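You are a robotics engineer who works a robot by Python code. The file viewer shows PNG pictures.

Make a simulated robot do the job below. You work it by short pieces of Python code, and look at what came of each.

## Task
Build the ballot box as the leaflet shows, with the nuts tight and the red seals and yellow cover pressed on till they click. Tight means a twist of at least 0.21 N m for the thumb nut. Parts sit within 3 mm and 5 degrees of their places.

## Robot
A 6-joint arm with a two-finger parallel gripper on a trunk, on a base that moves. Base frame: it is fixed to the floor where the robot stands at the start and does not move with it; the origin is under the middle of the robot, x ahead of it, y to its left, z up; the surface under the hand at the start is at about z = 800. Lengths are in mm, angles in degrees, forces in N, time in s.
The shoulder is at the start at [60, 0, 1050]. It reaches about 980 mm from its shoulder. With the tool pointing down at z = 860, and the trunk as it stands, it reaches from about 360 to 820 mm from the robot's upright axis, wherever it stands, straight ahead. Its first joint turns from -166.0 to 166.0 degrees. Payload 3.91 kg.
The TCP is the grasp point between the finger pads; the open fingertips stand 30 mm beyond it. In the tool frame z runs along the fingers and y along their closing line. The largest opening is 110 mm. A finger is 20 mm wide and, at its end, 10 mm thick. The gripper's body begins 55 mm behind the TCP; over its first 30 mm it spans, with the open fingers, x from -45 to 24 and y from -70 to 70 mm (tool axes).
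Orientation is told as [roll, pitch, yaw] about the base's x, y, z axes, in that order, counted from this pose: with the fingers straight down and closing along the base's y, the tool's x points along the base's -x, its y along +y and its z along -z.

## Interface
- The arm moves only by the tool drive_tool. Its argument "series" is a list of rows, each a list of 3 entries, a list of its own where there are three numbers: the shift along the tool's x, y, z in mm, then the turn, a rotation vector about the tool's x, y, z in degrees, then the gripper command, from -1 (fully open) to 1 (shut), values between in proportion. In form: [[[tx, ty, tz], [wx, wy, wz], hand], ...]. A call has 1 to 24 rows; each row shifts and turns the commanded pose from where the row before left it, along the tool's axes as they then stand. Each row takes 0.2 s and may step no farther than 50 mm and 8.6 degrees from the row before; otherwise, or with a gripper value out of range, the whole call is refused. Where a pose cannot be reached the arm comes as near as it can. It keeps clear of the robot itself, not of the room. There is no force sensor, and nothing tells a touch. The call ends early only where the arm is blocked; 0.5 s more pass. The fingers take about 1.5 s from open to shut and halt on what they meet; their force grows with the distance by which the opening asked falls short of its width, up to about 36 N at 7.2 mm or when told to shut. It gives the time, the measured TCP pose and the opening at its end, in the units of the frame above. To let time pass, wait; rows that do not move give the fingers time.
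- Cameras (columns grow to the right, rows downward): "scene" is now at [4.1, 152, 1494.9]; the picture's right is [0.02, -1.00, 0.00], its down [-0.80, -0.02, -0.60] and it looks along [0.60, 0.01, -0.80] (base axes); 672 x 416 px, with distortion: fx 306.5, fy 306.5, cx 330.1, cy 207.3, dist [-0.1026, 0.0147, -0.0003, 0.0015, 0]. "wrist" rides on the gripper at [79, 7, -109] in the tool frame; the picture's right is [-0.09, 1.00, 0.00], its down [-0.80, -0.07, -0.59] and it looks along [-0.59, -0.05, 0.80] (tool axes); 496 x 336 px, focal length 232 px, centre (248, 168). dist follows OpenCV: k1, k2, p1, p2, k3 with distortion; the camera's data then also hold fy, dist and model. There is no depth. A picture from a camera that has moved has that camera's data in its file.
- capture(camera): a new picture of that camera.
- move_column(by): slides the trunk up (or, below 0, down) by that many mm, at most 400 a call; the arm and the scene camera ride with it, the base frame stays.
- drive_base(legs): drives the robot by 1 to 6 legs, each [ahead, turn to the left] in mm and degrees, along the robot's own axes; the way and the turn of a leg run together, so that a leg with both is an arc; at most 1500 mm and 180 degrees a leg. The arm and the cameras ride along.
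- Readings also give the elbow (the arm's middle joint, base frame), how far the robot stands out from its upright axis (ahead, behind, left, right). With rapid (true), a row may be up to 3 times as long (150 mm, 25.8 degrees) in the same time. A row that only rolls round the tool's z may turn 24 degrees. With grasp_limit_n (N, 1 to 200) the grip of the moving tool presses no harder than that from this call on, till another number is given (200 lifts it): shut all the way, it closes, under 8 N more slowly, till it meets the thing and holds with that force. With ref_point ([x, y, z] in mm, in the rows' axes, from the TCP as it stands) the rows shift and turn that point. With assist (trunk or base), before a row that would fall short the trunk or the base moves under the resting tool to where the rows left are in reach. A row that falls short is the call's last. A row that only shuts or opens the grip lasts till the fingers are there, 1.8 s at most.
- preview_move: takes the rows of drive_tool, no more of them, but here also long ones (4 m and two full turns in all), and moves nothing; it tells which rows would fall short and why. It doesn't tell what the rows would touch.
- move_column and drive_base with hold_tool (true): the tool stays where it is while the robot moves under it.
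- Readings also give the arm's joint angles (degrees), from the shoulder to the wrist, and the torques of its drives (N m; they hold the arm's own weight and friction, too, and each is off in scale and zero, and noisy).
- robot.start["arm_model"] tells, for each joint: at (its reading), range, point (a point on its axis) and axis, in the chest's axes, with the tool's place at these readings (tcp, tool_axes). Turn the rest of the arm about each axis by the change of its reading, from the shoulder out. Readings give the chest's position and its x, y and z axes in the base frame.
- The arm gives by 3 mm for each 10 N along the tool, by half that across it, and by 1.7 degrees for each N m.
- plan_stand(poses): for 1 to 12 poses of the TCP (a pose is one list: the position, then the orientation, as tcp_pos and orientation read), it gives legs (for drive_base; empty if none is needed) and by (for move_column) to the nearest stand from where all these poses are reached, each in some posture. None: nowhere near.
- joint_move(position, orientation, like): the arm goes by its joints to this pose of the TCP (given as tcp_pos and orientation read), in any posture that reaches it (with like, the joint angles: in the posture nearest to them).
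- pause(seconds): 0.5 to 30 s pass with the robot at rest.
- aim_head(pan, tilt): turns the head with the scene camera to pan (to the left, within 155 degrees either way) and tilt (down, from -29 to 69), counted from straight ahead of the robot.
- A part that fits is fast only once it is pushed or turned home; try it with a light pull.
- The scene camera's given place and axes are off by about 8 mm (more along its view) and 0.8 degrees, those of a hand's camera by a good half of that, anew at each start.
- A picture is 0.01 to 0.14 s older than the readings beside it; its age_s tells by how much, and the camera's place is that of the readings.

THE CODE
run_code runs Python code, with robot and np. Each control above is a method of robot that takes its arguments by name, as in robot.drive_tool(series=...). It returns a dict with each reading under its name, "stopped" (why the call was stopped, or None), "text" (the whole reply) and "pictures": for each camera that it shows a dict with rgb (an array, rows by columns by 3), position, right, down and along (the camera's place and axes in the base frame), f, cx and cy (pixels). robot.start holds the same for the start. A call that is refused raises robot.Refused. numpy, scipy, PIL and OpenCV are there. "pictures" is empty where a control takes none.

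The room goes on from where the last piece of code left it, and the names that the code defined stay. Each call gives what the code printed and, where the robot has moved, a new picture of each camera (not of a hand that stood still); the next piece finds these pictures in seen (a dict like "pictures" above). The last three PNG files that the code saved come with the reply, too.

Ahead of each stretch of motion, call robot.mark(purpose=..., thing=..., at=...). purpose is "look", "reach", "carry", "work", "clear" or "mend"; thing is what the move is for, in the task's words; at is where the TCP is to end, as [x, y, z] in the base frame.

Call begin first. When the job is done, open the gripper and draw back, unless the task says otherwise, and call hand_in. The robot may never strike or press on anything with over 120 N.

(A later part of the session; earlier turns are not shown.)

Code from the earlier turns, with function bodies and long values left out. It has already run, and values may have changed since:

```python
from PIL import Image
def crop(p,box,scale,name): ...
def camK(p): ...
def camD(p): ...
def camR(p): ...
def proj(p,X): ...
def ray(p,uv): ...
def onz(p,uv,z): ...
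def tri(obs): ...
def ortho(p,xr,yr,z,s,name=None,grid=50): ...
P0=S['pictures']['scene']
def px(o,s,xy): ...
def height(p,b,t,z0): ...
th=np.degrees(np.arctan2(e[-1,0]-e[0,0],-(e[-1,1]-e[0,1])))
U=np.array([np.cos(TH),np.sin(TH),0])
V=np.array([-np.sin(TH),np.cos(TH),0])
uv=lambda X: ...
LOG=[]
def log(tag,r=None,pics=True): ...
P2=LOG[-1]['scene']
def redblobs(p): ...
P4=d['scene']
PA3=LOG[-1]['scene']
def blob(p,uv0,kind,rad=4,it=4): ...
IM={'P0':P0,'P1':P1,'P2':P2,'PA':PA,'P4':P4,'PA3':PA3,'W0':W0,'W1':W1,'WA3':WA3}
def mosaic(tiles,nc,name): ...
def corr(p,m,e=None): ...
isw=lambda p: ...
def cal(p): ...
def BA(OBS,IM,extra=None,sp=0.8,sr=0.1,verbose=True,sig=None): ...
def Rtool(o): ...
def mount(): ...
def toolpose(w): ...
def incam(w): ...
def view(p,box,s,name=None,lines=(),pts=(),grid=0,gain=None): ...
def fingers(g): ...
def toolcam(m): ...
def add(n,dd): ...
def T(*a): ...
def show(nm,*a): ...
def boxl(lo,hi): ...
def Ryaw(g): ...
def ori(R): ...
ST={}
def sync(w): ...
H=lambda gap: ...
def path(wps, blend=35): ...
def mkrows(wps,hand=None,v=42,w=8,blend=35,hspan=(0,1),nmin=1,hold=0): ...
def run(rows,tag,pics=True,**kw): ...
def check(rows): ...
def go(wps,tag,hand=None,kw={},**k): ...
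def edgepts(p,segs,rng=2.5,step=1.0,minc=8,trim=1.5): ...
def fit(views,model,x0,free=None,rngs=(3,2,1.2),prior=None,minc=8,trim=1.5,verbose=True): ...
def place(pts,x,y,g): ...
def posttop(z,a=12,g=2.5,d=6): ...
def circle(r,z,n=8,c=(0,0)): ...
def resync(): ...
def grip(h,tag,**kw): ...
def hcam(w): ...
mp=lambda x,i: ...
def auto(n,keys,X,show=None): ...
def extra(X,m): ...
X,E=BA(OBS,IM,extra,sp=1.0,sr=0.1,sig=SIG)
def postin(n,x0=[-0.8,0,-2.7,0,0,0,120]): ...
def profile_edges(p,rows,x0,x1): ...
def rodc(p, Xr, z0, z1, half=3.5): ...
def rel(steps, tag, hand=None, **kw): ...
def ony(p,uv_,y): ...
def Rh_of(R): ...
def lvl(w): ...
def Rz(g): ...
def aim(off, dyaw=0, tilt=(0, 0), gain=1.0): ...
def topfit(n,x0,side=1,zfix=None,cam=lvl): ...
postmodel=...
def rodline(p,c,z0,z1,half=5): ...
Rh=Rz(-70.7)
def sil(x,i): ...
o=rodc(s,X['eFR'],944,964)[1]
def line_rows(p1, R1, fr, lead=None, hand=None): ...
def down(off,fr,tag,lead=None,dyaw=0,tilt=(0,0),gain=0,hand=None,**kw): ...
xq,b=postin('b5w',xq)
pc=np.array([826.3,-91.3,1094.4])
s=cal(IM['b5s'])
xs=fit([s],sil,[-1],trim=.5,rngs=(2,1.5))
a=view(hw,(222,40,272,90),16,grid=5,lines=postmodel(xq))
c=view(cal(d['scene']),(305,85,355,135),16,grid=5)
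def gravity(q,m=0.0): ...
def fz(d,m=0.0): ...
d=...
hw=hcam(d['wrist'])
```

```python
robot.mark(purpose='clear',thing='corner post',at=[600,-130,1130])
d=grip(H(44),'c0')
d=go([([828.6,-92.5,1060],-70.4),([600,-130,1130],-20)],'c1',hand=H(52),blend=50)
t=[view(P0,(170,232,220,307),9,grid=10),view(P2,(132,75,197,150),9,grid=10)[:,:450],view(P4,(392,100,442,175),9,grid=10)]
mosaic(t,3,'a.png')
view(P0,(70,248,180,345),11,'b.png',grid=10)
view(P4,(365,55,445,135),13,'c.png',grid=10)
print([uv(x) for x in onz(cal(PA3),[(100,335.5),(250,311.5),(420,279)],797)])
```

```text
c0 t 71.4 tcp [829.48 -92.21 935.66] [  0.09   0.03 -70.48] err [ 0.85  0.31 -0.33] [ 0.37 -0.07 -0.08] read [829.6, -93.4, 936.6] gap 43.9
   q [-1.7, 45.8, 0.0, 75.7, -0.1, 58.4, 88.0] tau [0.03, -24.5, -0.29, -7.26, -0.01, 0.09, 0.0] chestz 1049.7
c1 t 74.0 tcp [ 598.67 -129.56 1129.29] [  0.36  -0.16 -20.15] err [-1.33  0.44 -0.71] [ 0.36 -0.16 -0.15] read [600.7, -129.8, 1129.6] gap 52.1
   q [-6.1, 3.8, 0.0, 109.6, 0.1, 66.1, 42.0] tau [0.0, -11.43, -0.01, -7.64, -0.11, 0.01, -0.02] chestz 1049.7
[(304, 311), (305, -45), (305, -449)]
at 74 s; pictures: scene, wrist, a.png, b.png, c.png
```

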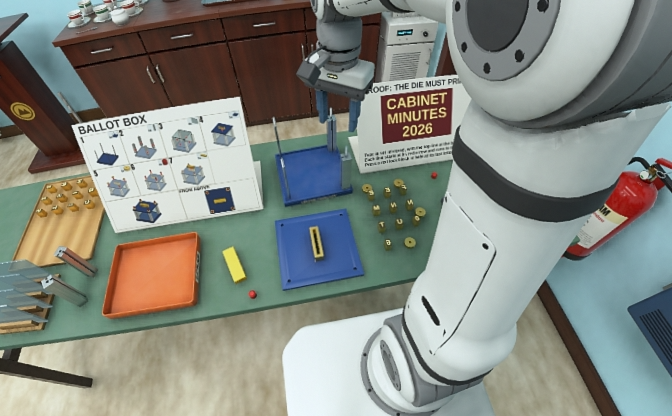

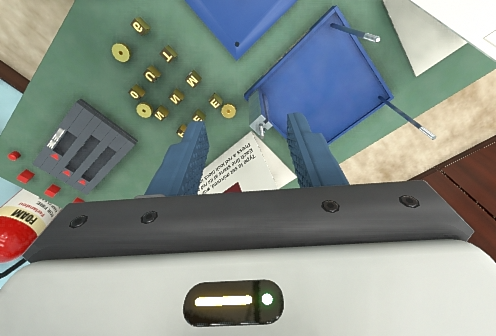

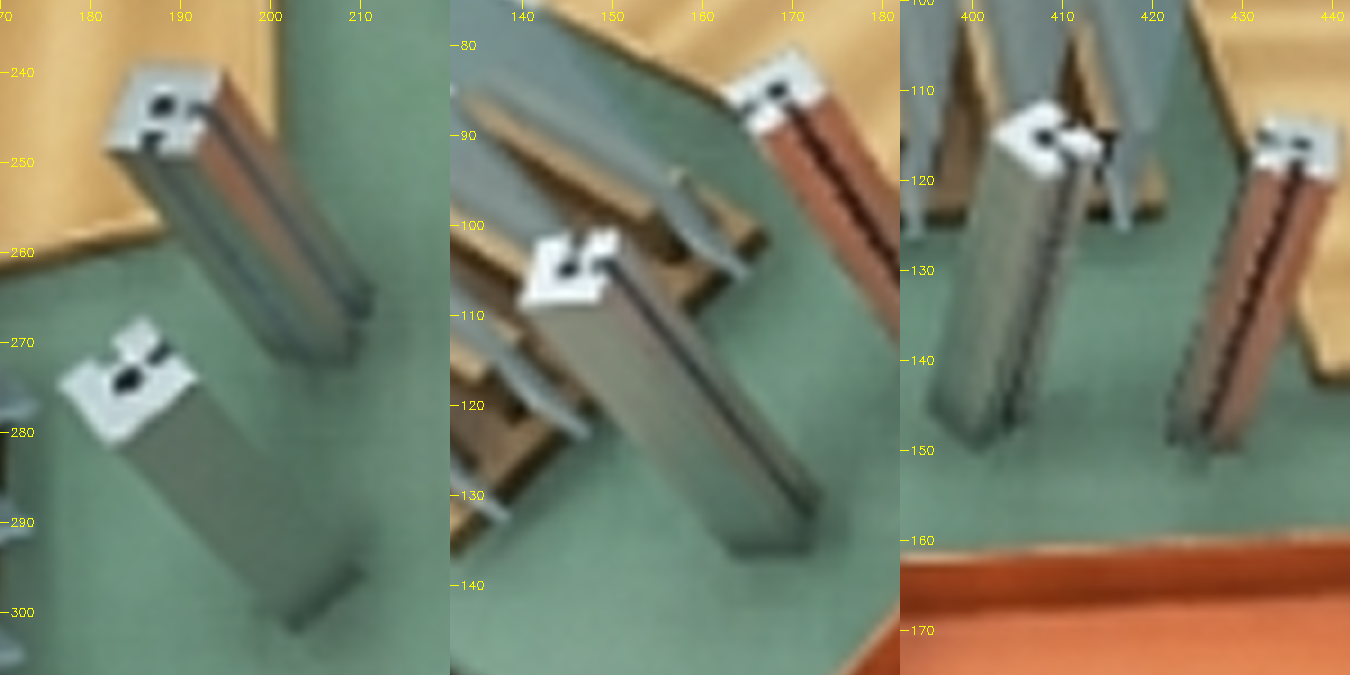

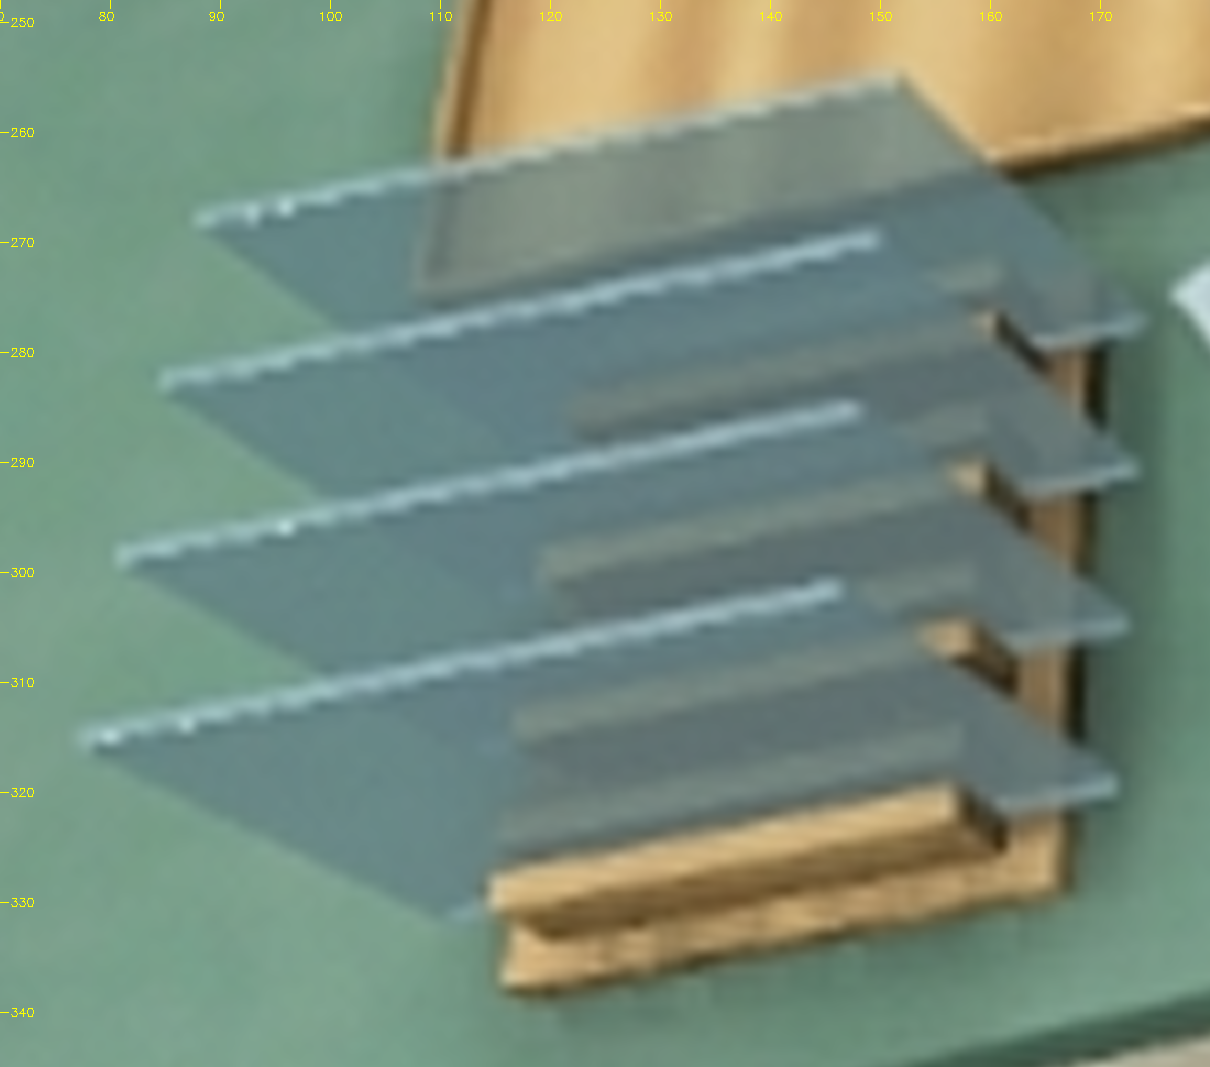

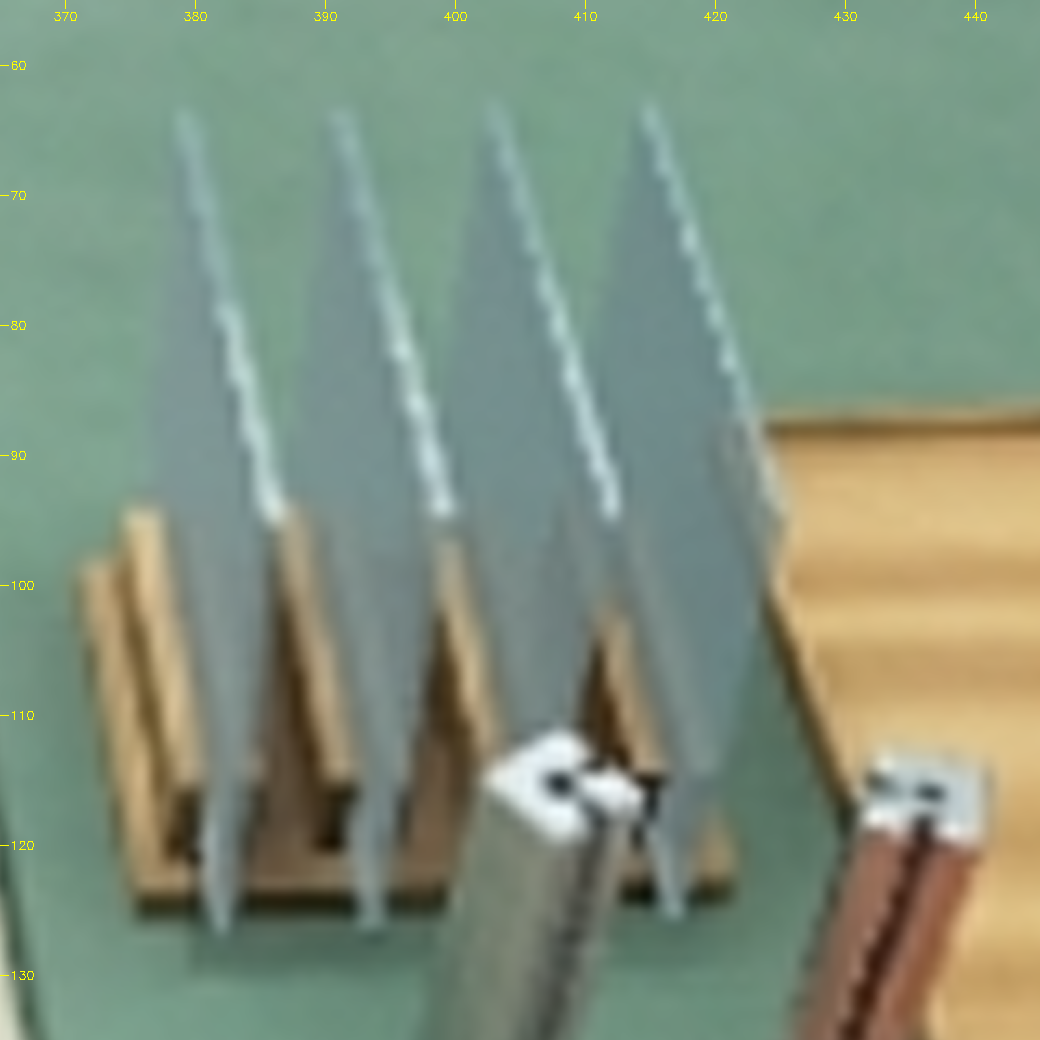

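```python
L1=show('L1',('P0',(188.2,243.7)),('P2',(168.3,84.9)),('P4',(436.5,115.9)))
L2=show('L2',('P0',(184.1,274.3)),('P2',(145.1,104.5)),('P4',(408.1,115.2)))
def topfitw(ns,x0,side=1):
    m=lambda x,i:place(np.array(posttop(x[2],12,2.55,5.85))*[1,side,1],x[0],x[1],x[3])
    return fit([cal(IM[n]) for n in ns],m,x0,trim=.8,rngs=(1.5,1.2))
print(onz(cal(P0),[(181.5,248.5),(191.5,249.5),(194.8,239.5),(185,239)],916).round(1)); print(onz(cal(P0),[(176.3,274.5),(182.7,281.3),(192,273.8),(186,267)],916).round(1))
PAN=[]
for a,b_,c,e in[((77.5,315.3),(379.2,63.7),(146.6,301.4),(386,95)),((80.7,298.7),(391,63.5),(148.3,285),(399.2,94.8)),((84.3,282.8),(402.8,63.2),(150,269.5),(412.3,94.8)),((87.6,268.2),(414.9,62.9),(151.7,255.2),(425.3,94.8))]:
    A_=show('pane far end',('P0',a),('P4',b_)); B_=show('pane near end',('P0',c),('P4',e)); PAN.append((A_,B_)); print('  len',np.linalg.norm(A_-B_).round(1),'dir',np.degrees(np.arctan2(*(A_-B_)[1::-1])).round(1),'mid',((A_+B_)/2).round(1))
show('pane bottom',('P0',(171.5,319.3)),('P4',(382,126.8)))
def emu(stand,pos,yaw):
    # preview a world pose as if the robot stood at stand (u,v,heading)
    c=LOG[-1]['r']['chest position']; ax=LOG[-1]['r']['chest axes'][0]; h0=np.degrees(np.arctan2(ax[1],ax[0]))
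    sp=stand[0]*U+stand[1]*V; q=Rz(h0-stand[2])@(np.array(pos)-sp)+[c[0],c[1],0]; g=yaw+h0-stand[2]
    dy=g-ori(ST['R'])[2]
    row=[[(ST['R'].T@(q-ST['p'])).tolist(),[0,0,-dy],0]]
    return robot.preview_move(series=row)['text'][:150]
for pos,yaw in[((L1[0],L1[1],919),20),((L2[0],L2[1],919),50),((200,610,925),106),((305,640,925),106),((305,640,1070),106),((774,60,1150),20),((801,-15,1090),110),((752,-117,1090),20)]:
    print(np.round(pos),emu((50,-60,16.6),pos,yaw))
```

```text
L1 [348.5 489.8 919.2] uv (474, 370) [[-0.1, -0.1], [-0.1, -0.1], [-0.1, 0.2]]
L2 [274.6 476.8 918.6] uv (400, 378) [[-0.1, -0.2], [0.0, 0.1], [-0.1, 0.0]]
[[337.5 503.5 916. ]
 [335.6 479.2 916. ]
 [361.7 479.2 916. ]
 [362.5 503.1 916. ]]
[[274.2 495.2 916. ]
 [259.4 476.2 916. ]
 [277.1 460.8 916. ]
 [292.4 478.9 916. ]]
pane far end [170.6 673.6 927.5] uv (356, 597) [[-0.1, -0.3], [-0.2, 0.1]]
pane near end [208.  531.9 929. ] uv (352, 450) [[-0.1, -0.1], [-0.1, 0.1]]
  len 146.6 dir 104.8 mid [189.3 602.7 928.3]
pane far end [205.3 685.  926.1] uv (393, 598) [[-0.1, -0.1], [-0.1, 0.1]]
pane near end [243.2 542.1 927.8] uv (388, 450) [[-0.1, -0.2], [-0.1, 0.1]]
  len 147.9 dir 104.8 mid [224.3 613.5 927. ]
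pane far end [240.2 693.8 926.8] uv (429, 596) [[-0.0, -0.0], [-0.0, 0.0]]
pane near end [278.7 552.5 926.1] uv (425, 450) [[-0.0, -0.1], [-0.1, 0.0]]
  len 146.4 dir 105.3 mid [259.4 623.1 926.5]
pane far end [275.8 705.5 925.2] uv (466, 597) [[-0.1, -0.3], [-0.2, 0.2]]
pane near end [314.2 563.1 924.2] uv (462, 450) [[-0.1, -0.1], [-0.1, 0.1]]
  len 147.5 dir 105.1 mid [295.  634.3 924.7]
pane bottom [211.7 536.5 806.6] uv (356, 453) [[0.0, 0.1], [0.1, -0.0]]
[349. 490. 919.] every row is in reach
[275. 477. 919.] every row is in reach
[200 610 925] every row is in reach
[305 640 925] every row is in reach
[ 305  640 1070] every row is in reach
[ 774   60 1150] every row is in reach
[ 801  -15 1090] every row is in reach
[ 752 -117 1090] every row is in reach
at 74 s; pictures: scene, wrist
```

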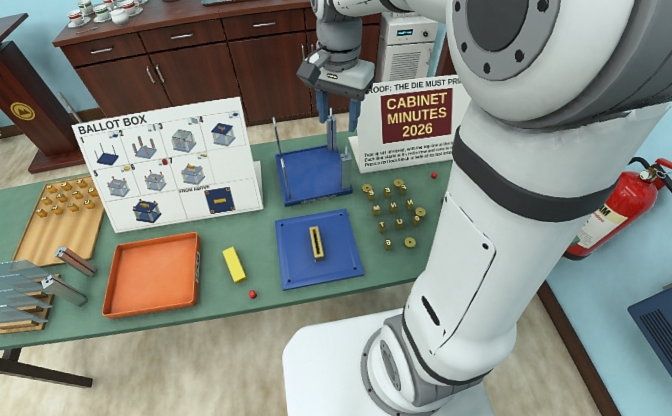

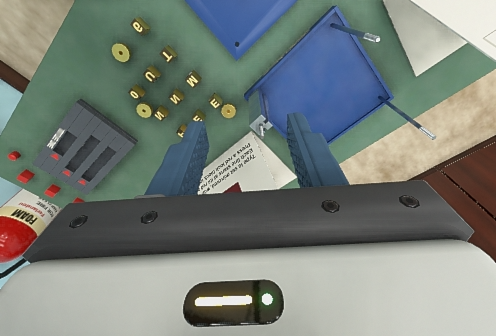

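```python
def where(r):
    c=np.array(r['chest position']); ax=r['chest axes'][0]; return float(c@U),float(c@V),float(np.degrees(np.arctan2(ax[1],ax[0]))-th)
def base(legs,tag):
    r0=LOG[-1]['r']; c0=np.array(r0['chest position']);c0[2]=0; h0=where(r0)[2]
    r=robot.drive_base(legs=legs); c1=np.array(r['chest position']);c1[2]=0; h1=where(r)[2]
    ST['p']=Rz(h1-h0)@(ST['p']-c0)+c1; ST['R']=Rz(h1-h0)@ST['R']
    d=log(tag,r); IM[tag+'w']=d['wrist']; IM[tag+'s']=d['scene']; ST['m'],ST['mR']=toolpose(d['wrist'])
    print(tag,r['stopped'],np.round(where(r),1),'tcp',ST['m'].round(1),'cmd',ST['p'].round(1),ori(ST['mR']).round(2),ori(ST['R']).round(2)); return d
u0,v0,h0=where(LOG[-1]['r']); print(u0,v0,h0)
robot.mark(purpose='reach',thing='corner post',at=[348.5,489.8,920])
d=base([[-54,0],[0,91-h0],[265,0]],'B0')
if not d['r']['stopped']:
    u0,v0,h0=where(d['r'])
    if u0<14:
        d=base([[0,28-h0],[48,-28]],'B1')
        r=robot.aim_head(pan=5,tilt=55); d=log('B2',r); IM['B2s']=d['scene']; IM['B2w']=d['wrist']
```

```text
59.31556207647583 -334.98500577720154 -0.8168591098804754
B0 None [  6.  -66.3  91.9] tcp [-170.6  378.  1130.1] cmd [-169.9  376.9 1130. ] [ 0.01 -0.15 72.47] [-0.   -0.   72.67]
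B1 None [ 52.  -23.7  -0.3] tcp [ 503.2  168.6 1130.8] cmd [ 502.2  170.4 1130. ] [ -0.05  -0.12 -19.7 ] [ -0.    -0.   -19.46]
at 87 s; pictures: scene, wrist
```

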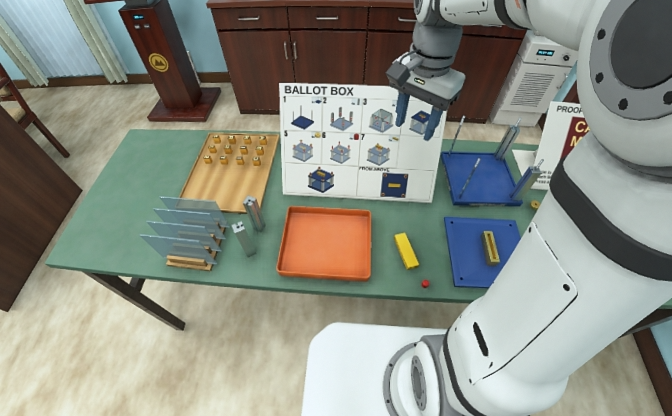

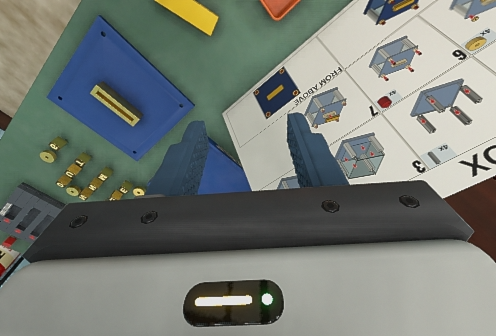

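```python
w=IM['B2w']
im=view(w,(290,0,496,200),6)
Image.fromarray(im).rotate(-142,expand=True,resample=Image.BICUBIC).save('a.png')
view(IM['B2s'],(275,78,450,205),8,'b.png')
print(redblobs(cal(IM['B2s'])),redblobs(cal(IM['B0s'])))
crop(IM['B0s'],(0,0,672,416),2,'c.png')
```

```text
[([356.1, 136.4], 11, (837, 124)), ([425.0, 283.4], 29, (342, -53))] [([558.5, 363.0], 44, (342, -53))]
at 87 s; pictures: a.png, b.png, c.png
```

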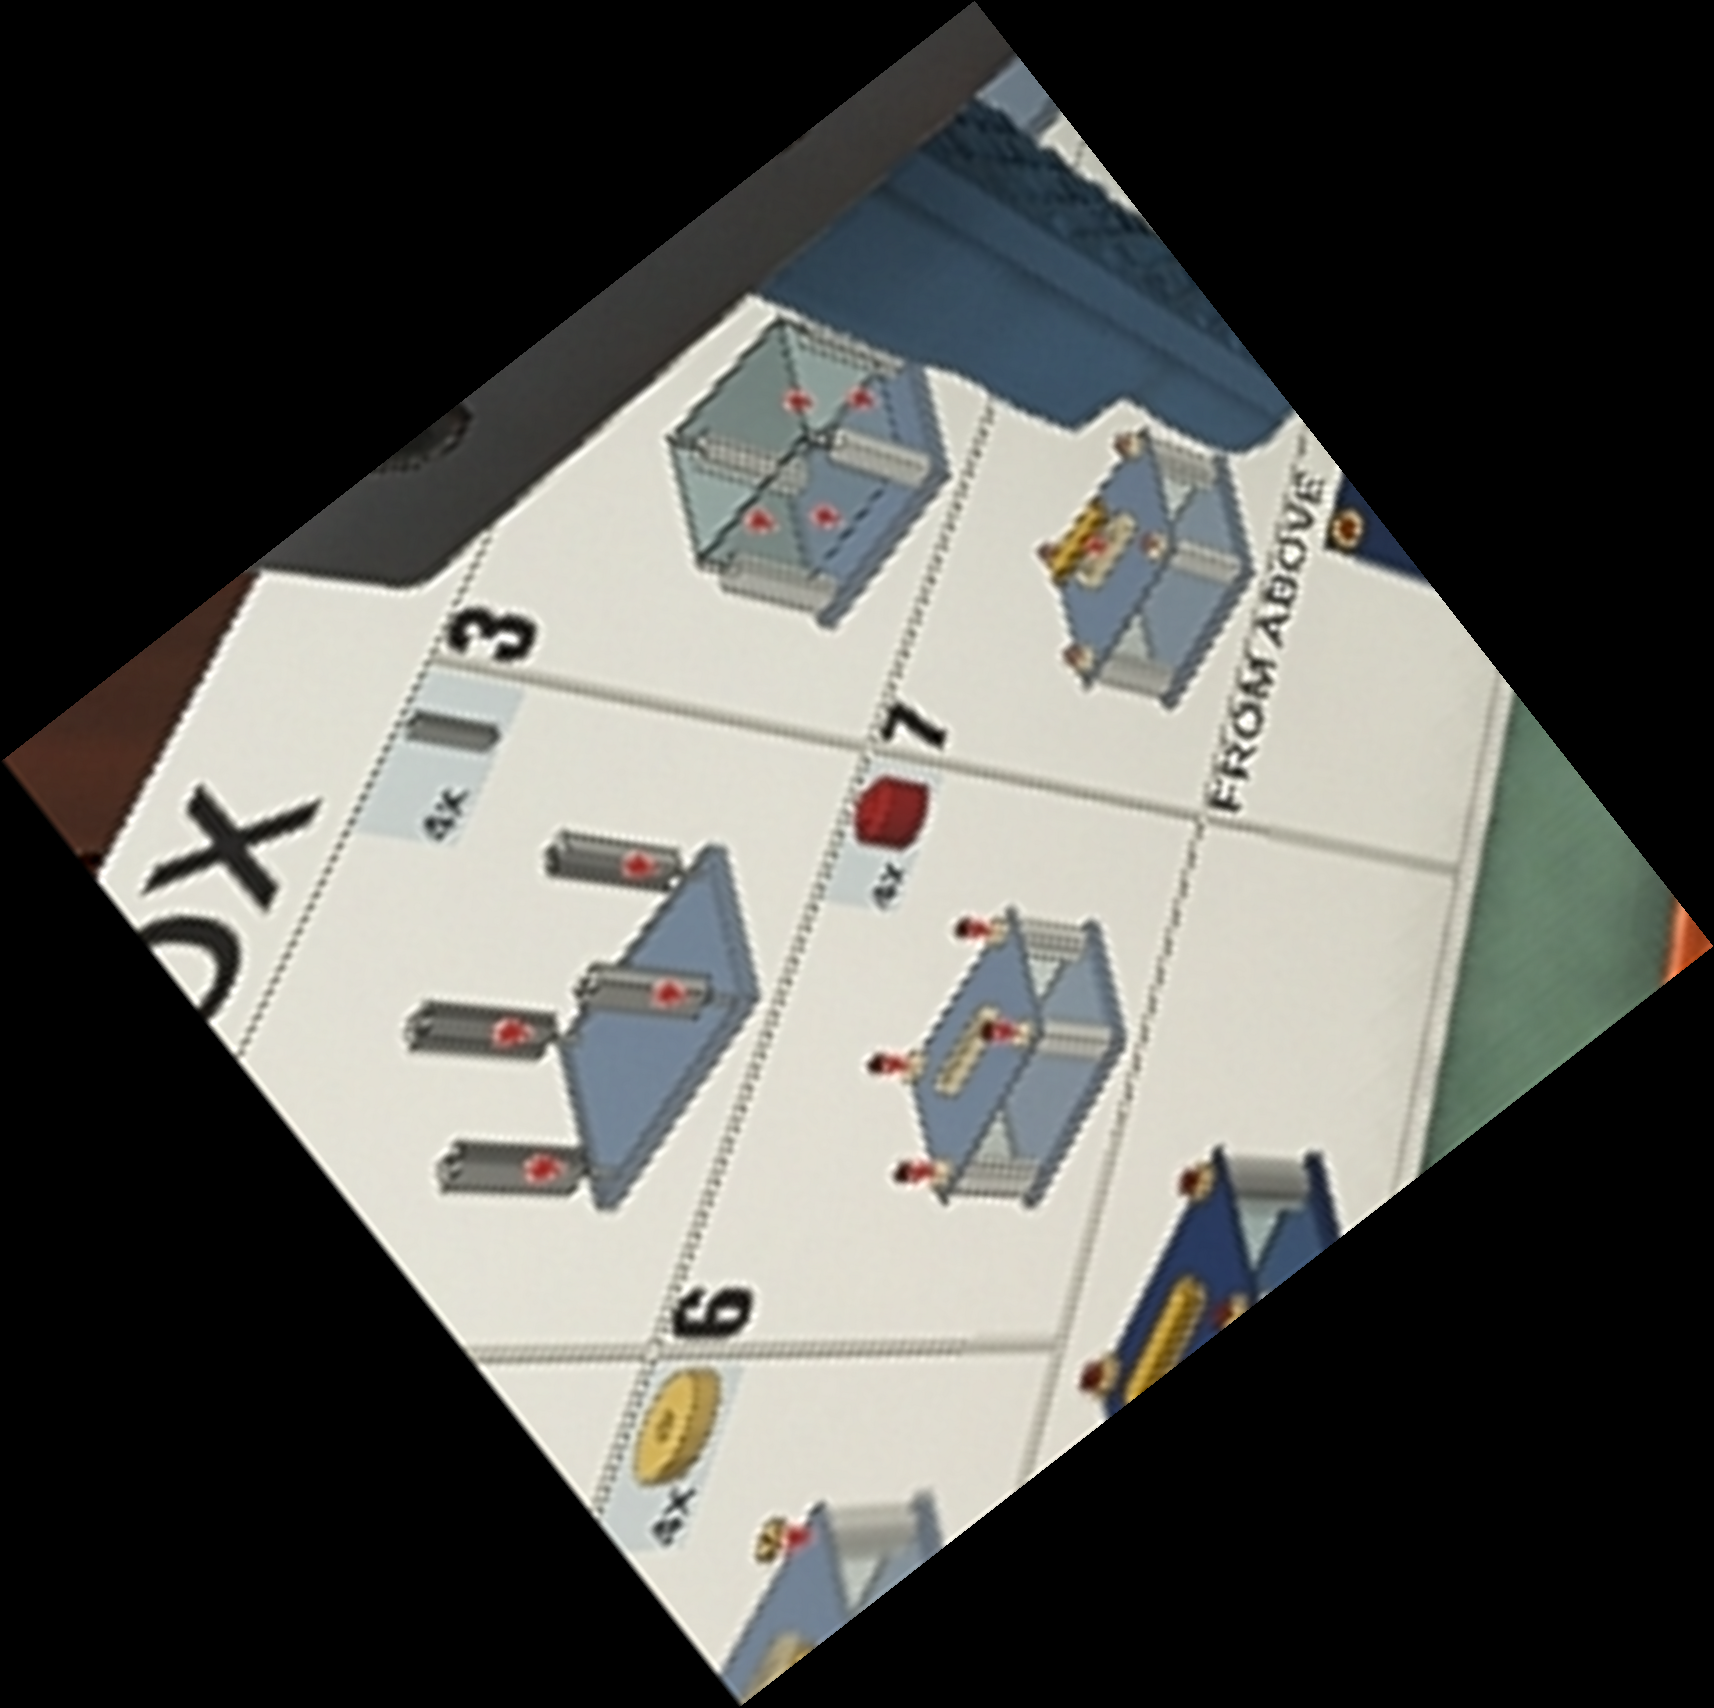

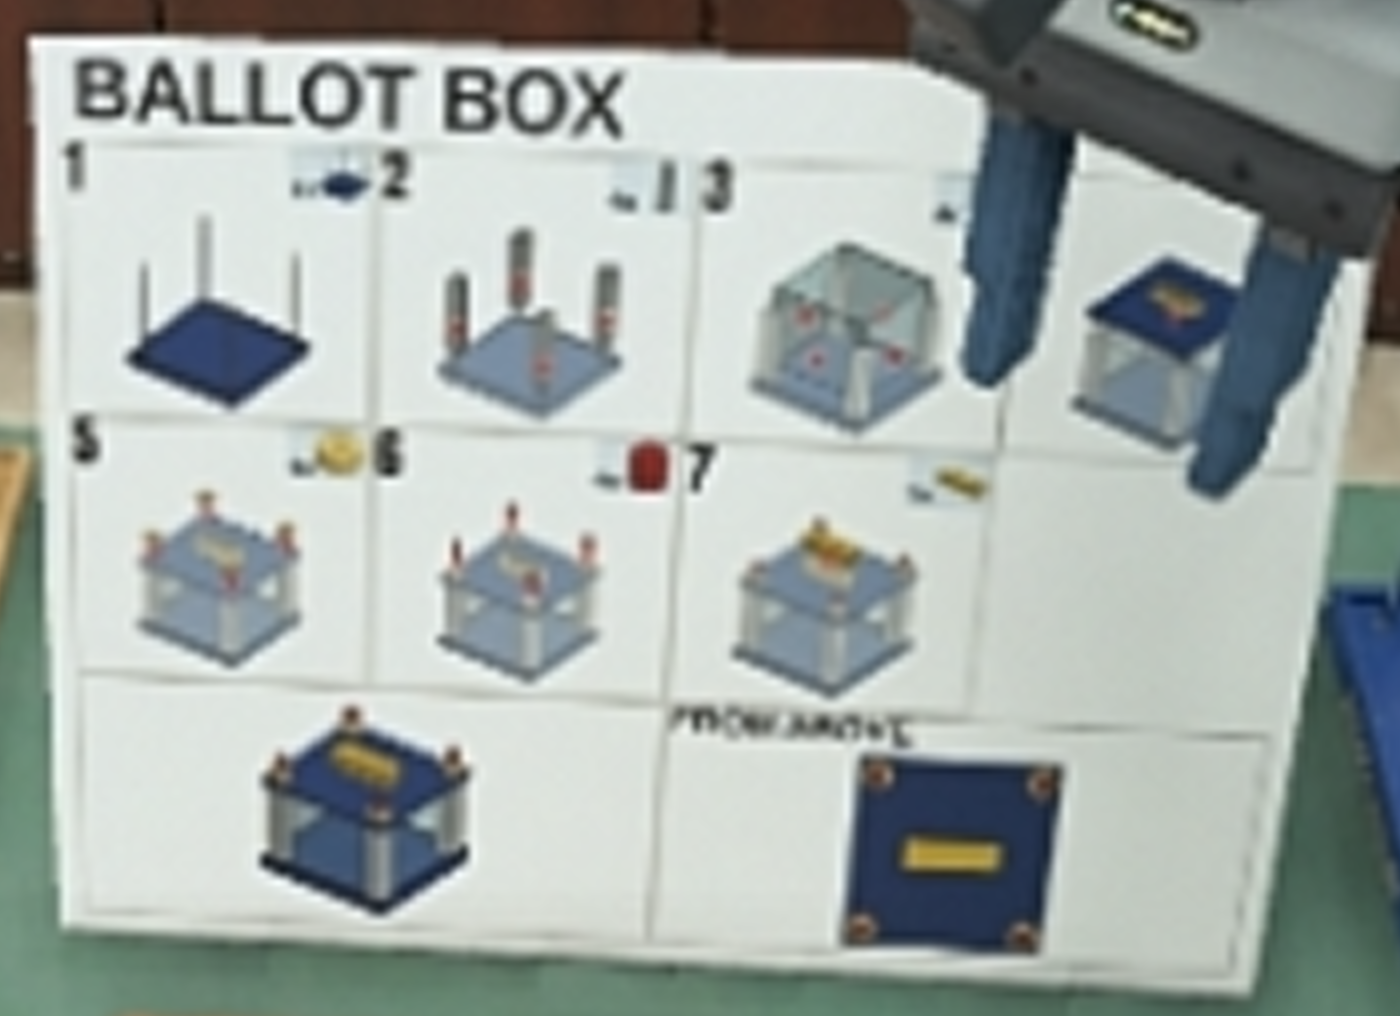

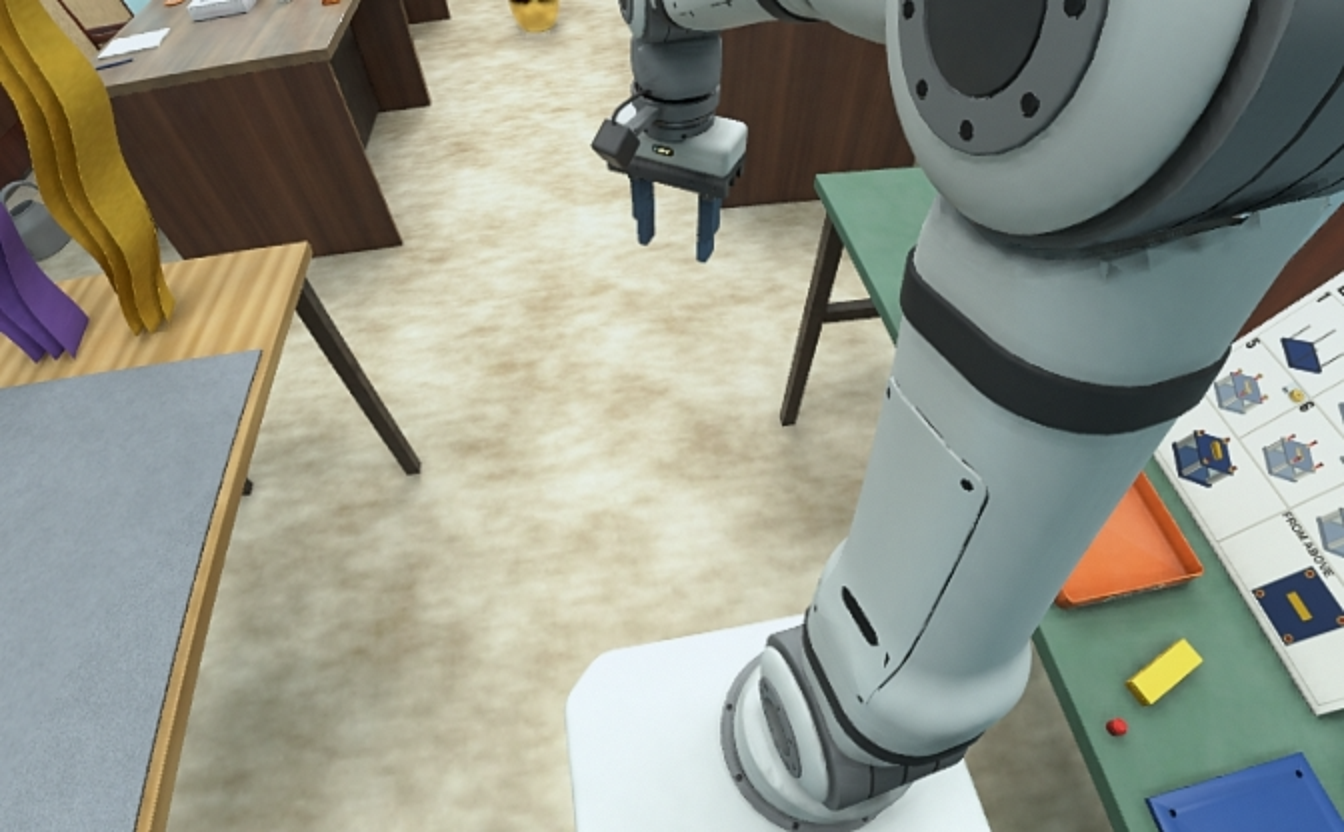

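```python
robot.mark(purpose='reach',thing='corner post',at=[348.5,489.8,921])
d=go([([385,420,1070],70),([348.5,489.8,992],87.5)],'c2',blend=60,w=8.4)
lw=lvl(d['wrist'])
view(lw,(170,40,330,200),6,'a.png',grid=10)
```

```text
c2 t 91.0 tcp [350.03 489.3  991.13] [-0.4   0.18 87.25] err [ 1.53 -0.5  -0.88] [-0.4   0.18 -0.25] read [351.7, 489.3, 992.1] gap 52.1
   q [-47.6, 27.3, 0.0, 99.6, -0.4, 53.0, -23.0] tau [0.42, -19.3, -0.11, -6.5, 0.05, -0.04, -0.08] chestz 1049.5
at 91 s; pictures: scene, wrist, a.png
```

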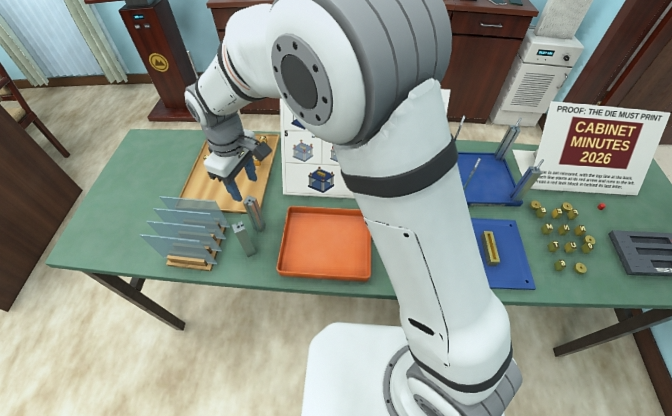

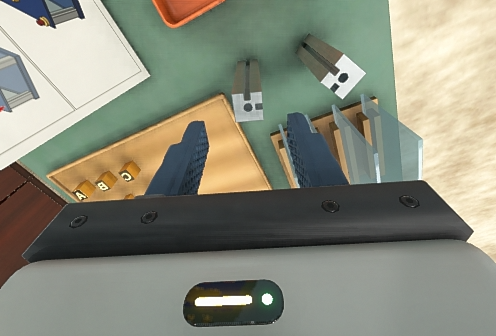

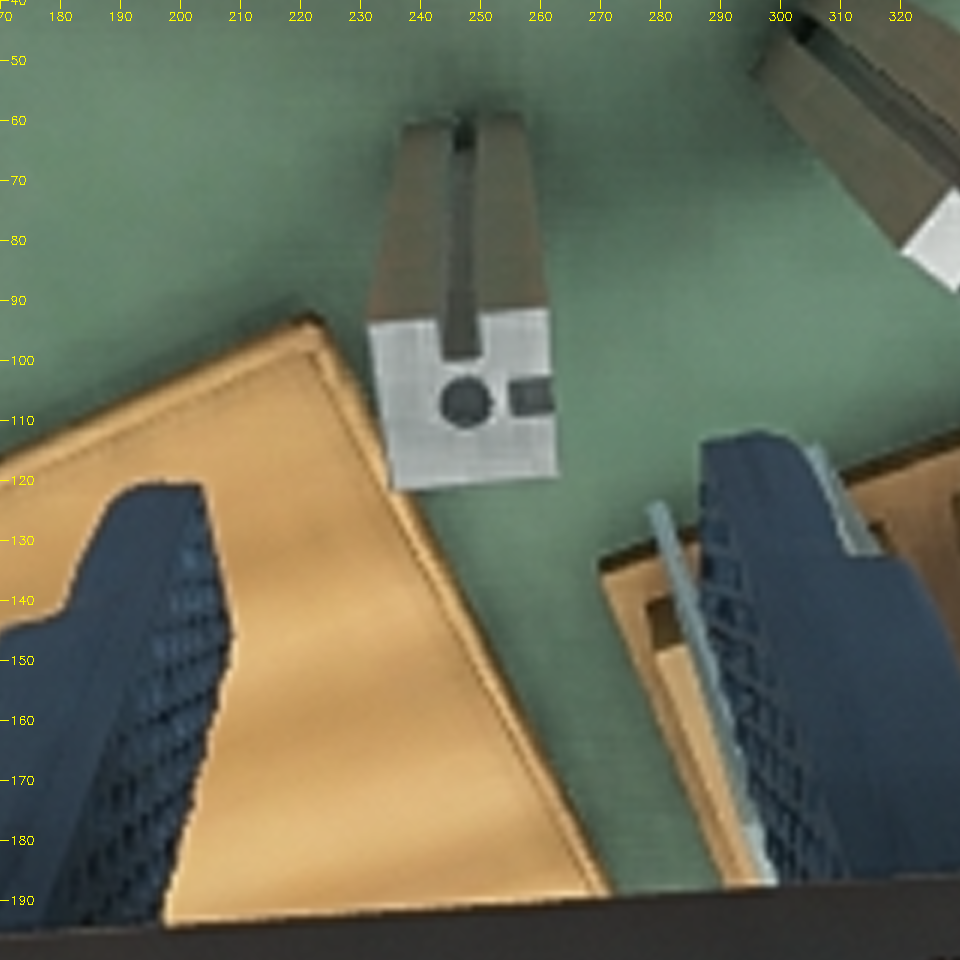

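```python
c=onz(lw,(247.6,106.9),-74.5)[0]
x,m=topfit('c2w',[*c,0],1)
c2_=onz(lw,(343.4,78),-74.5)[0]
x2,m2=topfit('c2w',[*c2_,52],-1)
L2w=ST['m']+Rz(ori(ST['mR'])[2])@x2[:3]; L2yaw=ori(ST['mR'])[2]+x2[3]; print('L2',L2w,L2yaw)
d=go([aim([x[0]+.3,x[1],x[2]+2],x[3])],'c3',hand=H(36),v=30)
x,m=topfit('c3w',[0,0,-2,0],1)
if abs(x[1])<1.5 and abs(x[0])<3:
    d=grip(1,'c4'); SIDE=1
    xq,b=postin('c4w',[x[0],0,x[2],0,0,0,120])
```

```text
fit [  3.11   0.07 -78.85   0.64] n [122] mad 0.12
fit [-14.71  74.71 -78.25  51.8 ] n [143] mad 0.11
L2 [274.69622704 478.18695583 912.87158966] 139.04493634681876
c3 t 92.3 tcp [352.14 492.83 916.1 ] [ 0.28 -0.01 87.99] err [ 3.54 -0.38  0.95] [-0.12  0.17 -0.16] read [352.1, 492.4, 915.7] gap 36.0
   q [-47.4, 34.0, 0.0, 102.0, 0.6, 44.0, -24.8] tau [0.09, -19.86, 0.04, -6.15, -0.08, -0.02, -0.04] chestz 1049.5
fit [-0.34  1.41  0.52  0.24] n [180] mad 0.2
c4 t 93.0 tcp [352.12 492.93 915.79] [ 0.29 -0.01 87.98] err [ 3.53 -0.28  0.64] [-0.11  0.17 -0.16] read [352.1, 492.5, 915.4] gap 23.8
   q [-47.4, 34.0, 0.0, 102.1, 0.7, 44.0, -24.8] tau [0.3, -20.37, -0.01, -6.08, -0.05, 0.04, -0.04] chestz 1049.5
fit [ -0.09   0.     0.73   0.4    0.51  -0.16 120.  ] n [355] mad 0.23
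  bottom [  -1.15   -0.35 -119.27]
at 93 s; pictures: scene, wrist
```

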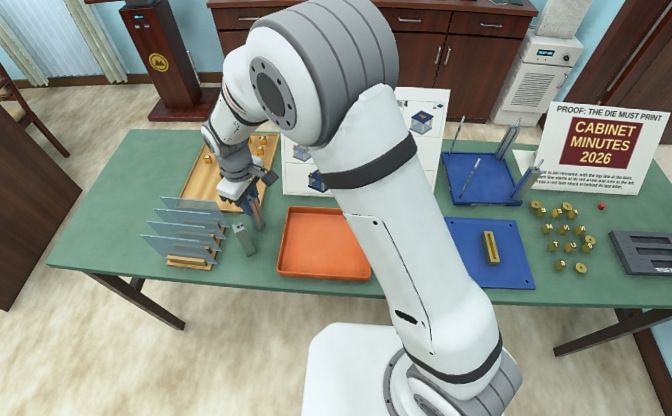

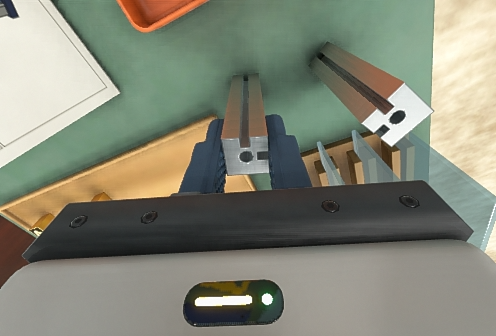

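```python
def W(u_,v_,z): return u_*U+v_*V+[0,0,z]
robot.mark(purpose='carry',thing='corner post',at=[774.4,60.4,932])
p0=ST['p'].copy()
d=go([(p0+[0,0,150],88),(W(560,-100,1146),105),([774.4,60.4,1146],109.5)],'c5',blend=90,v=40)
xq,b=postin('c5w',xq)
hw=hcam(d['wrist'])
a=view(hw,(222,40,272,90),16,grid=5,lines=postmodel(xq))
q=proj(cal(d['scene']),X['eFL'])[0].round()
c=view(cal(d['scene']),(q[0]-22,q[1]-35,q[0]+28,q[1]+15),16,grid=5); mosaic([a,c],2,'a.png')
view(hw,(0,0,496,200),3,'b.png')
```

```text
c5 t 97.9 tcp [ 776.95   60.18 1147.99] [ -0.38   0.42 109.34] err [ 2.55 -0.22  1.99] [-0.38  0.42 -0.16] read [777.6, 59.3, 1147.5] gap 23.8
   q [11.8, 41.3, 0.0, 50.4, -0.2, 87.9, -104.8] tau [-0.22, -25.24, 0.1, -8.53, -0.15, -0.02, -0.03] chestz 1049.5
fit [  0.28  -0.07  -0.06   0.1    0.58  -0.08 120.  ] n [375] mad 0.2
  bottom [  -0.93   -0.24 -120.05]
at 98 s; pictures: scene, wrist, a.png, b.png
```

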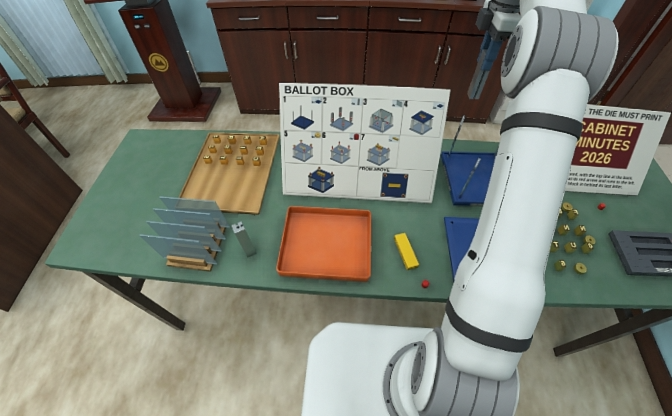

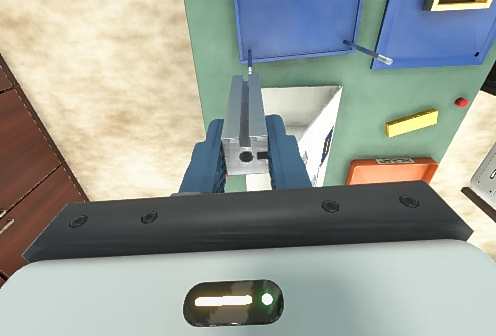

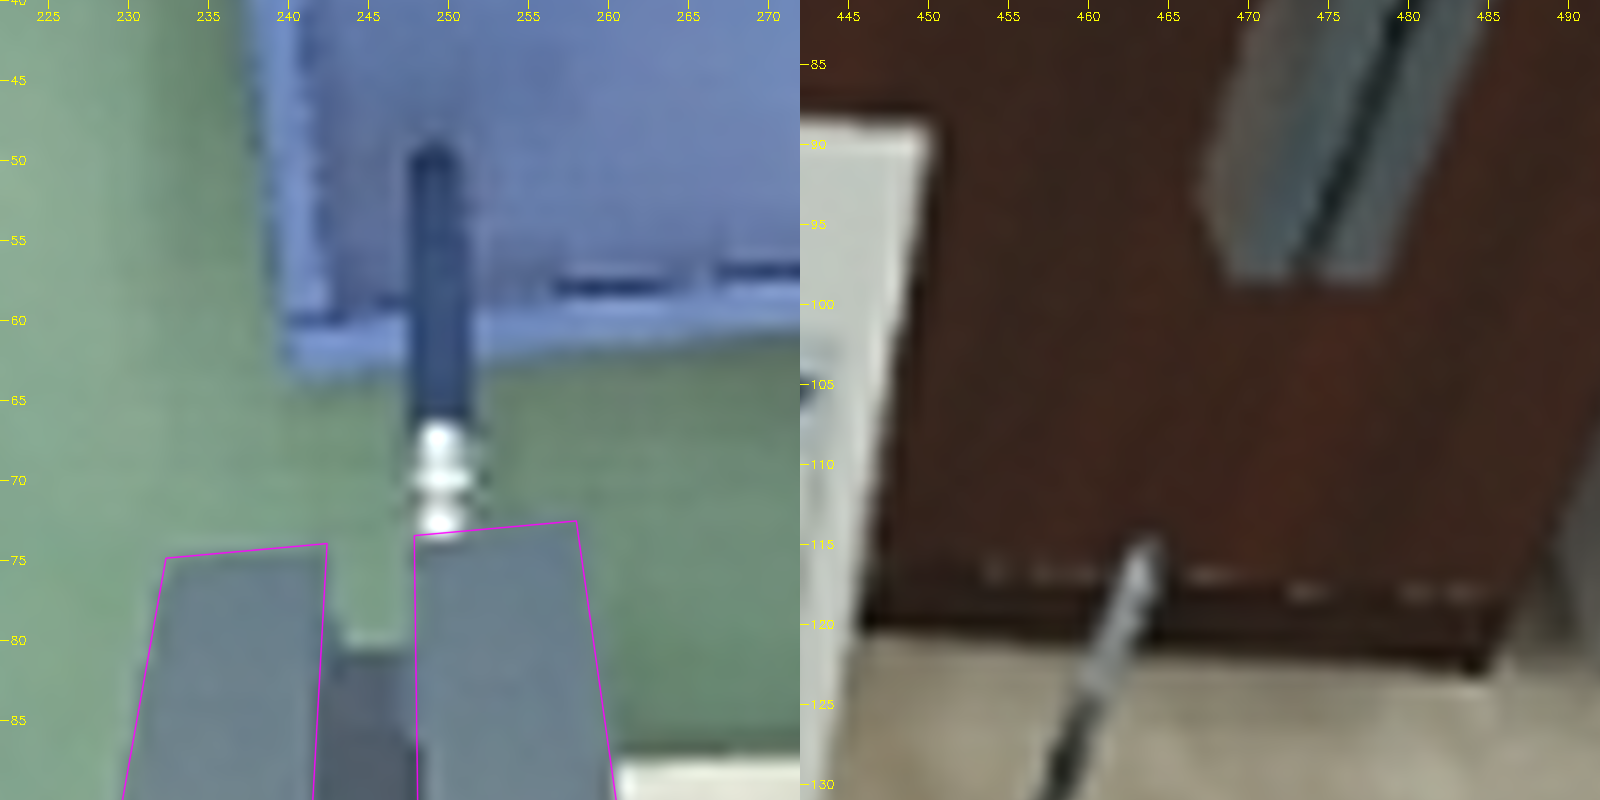

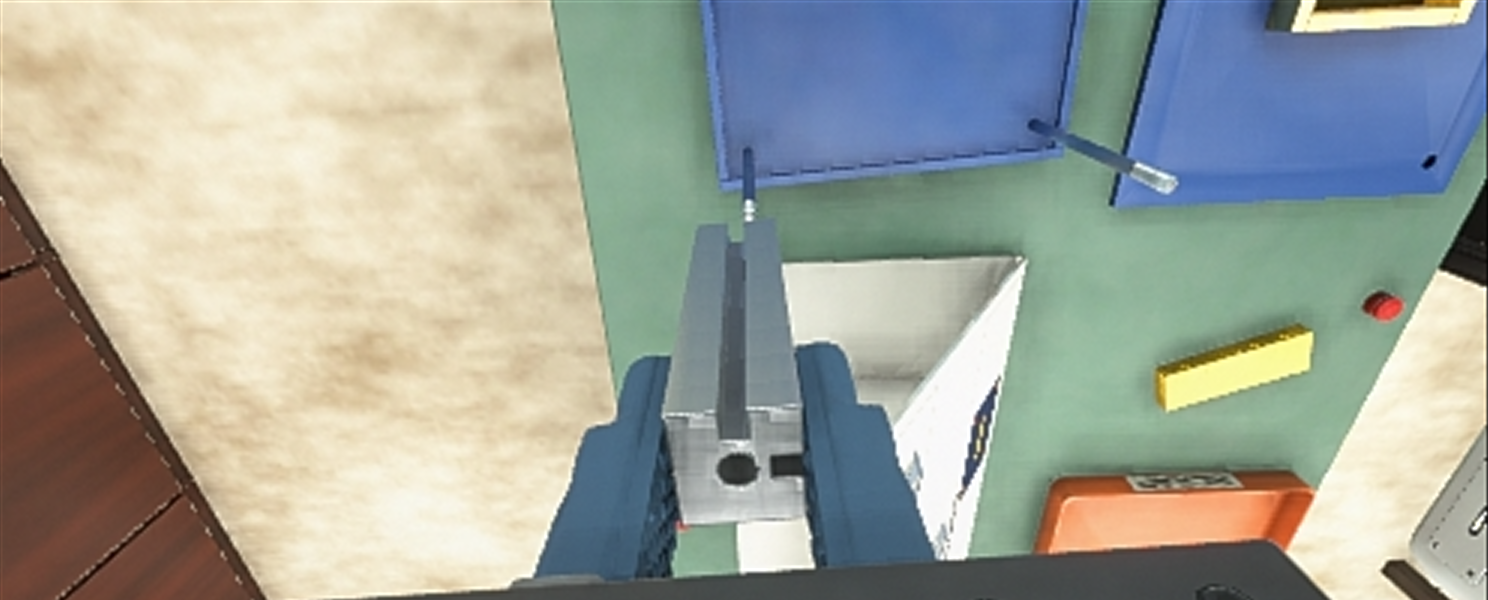

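```python
w=cal(IM['c5w']); S4=onz(w,(226.5,174),807)[0]; print('seal4',S4,uv(S4))
lw=lvl(IM['c5w']); zt=1147.6
def rodpos(cam,n,zt,ut,vt,uf=None,vf=None):
    t_=onz(cam,(ut,vt),940.1-zt)[0]+[2.9,0,0]; print('thread',t_.round(2))
    if uf: print('foot',(onz(cam,(uf,vf),812.4-zt)[0]+[2.9,0,0]).round(2))
    return t_
t_=rodpos(lw,'c5w',zt,249.45,66.3,249.1,49.0)
print('check a4',rodpos(hcam(IM['a4w']),0,1147.4,246.4,63.1,246.4,46.5),'b4',rodpos(hcam(IM['b4w']),0,1149.5,245.5,63.6,245.8,46.6))
print('NL',onz(lw,(389.3,61),967.9-zt),onz(lw,(344.8,41.5),812.4-zt))
om=ori(ST['mR']); print(om)
s=cal(IM['c5s']); pc=np.array([777.2,59.8,zt]); Rh=Rz(109.3)
def sil(x,i):
    c=lambda a,b_,z:(pc+Rh@np.array([a+x[0],b_,z]))
    return [[c(12,-12,-80),c(12,-12,b[2])],[c(-12,12,-80),c(-12,12,b[2])]]
xs=fit([s],sil,[-1],trim=.5,rngs=(2.5,1.5))
o=rodc(s,X['eFL'],944,964)[1]
print('scene: rod - post',(Rh.T@((X['eFL']+o)-(pc+Rh@[xs[0],0,0])))[:2], 'view dir',(Rh.T@(X['eFL']-s['position']))[:2])
view(w,(205,150,265,195),14,'a.png',grid=5)
```

```text
seal4 [759.77016117 337.2614178  807.        ] (825, 106)
thread [   1.87    1.92 -207.5 ]
foot [   1.62    1.29 -335.2 ]
thread [  -0.75   -0.22 -207.3 ]
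foot [  -0.18   -0.75 -335.  ]
thread [   0.19   -1.46 -209.4 ]
foot [   0.2    -1.82 -337.1 ]
check a4 [  -0.74597487   -0.21975871 -207.3       ] b4 [   0.18728692   -1.45616421 -209.4       ]
NL [[   0.51147774  161.6342555  -179.7       ]] [[   0.75133545  162.62564497 -335.2       ]]
[ -0.38208902   0.41787403 109.33814699]
fit [-1.69] n [28] mad 0.1
scene: rod - post [3.79689626 2.22266604] view dir [-329.53595681 -685.52102519]
at 98 s; pictures: a.png
```

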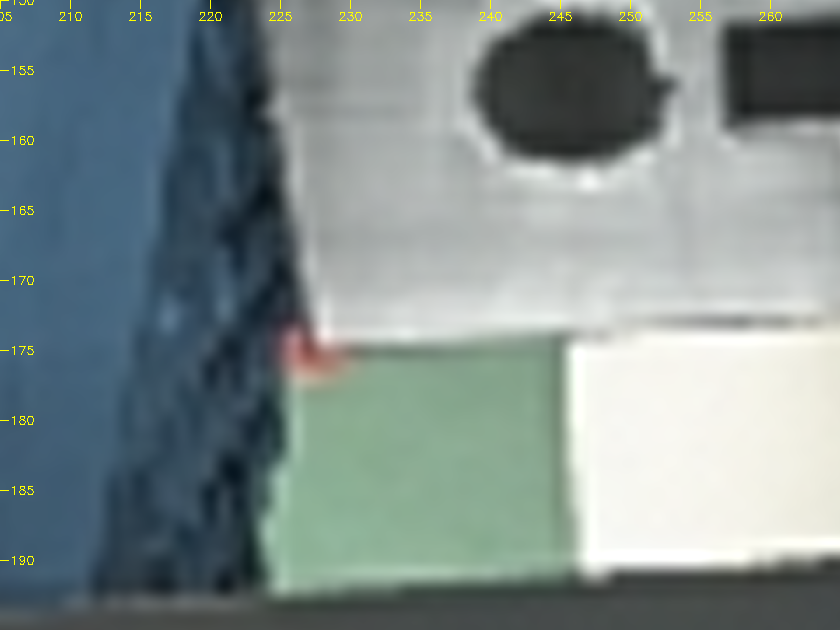

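```python
d=down([1.9,2.0,-55.5],[9,16,15,9,4.5,2],'c6',lead=.6,dyaw=0.1,tilt=(0.1,-0.5),gain=1)
xq,b=postin('c6w',xq)
hw=hcam(d['wrist'])
a=view(hw,(222,40,272,90),16,grid=5,lines=postmodel(xq))
c=view(cal(d['scene']),(q[0]-22,q[1]-30,q[0]+28,q[1]+20),16,grid=5); mosaic([a,c],2,'a.png')
```

```text
c6 t 99.3 tcp [ 774.31   61.65 1092.25] [  0.26  -0.69 109.34] err [2.43 0.12 1.75] [-0.22  0.23 -0.26] read [774.9, 60.2, 1091.7] gap 23.8
   q [12.0, 41.2, 0.0, 59.1, 0.6, 80.1, -105.1] tau [0.08, -25.0, 0.03, -8.46, -0.08, -0.04, -0.03] chestz 1049.5
fit [  0.04  -0.07   0.24   0.12   0.44  -0.06 120.  ] n [356] mad 0.21
  bottom [  -0.88   -0.2  -119.76]
at 99 s; pictures: scene, wrist, a.png
```

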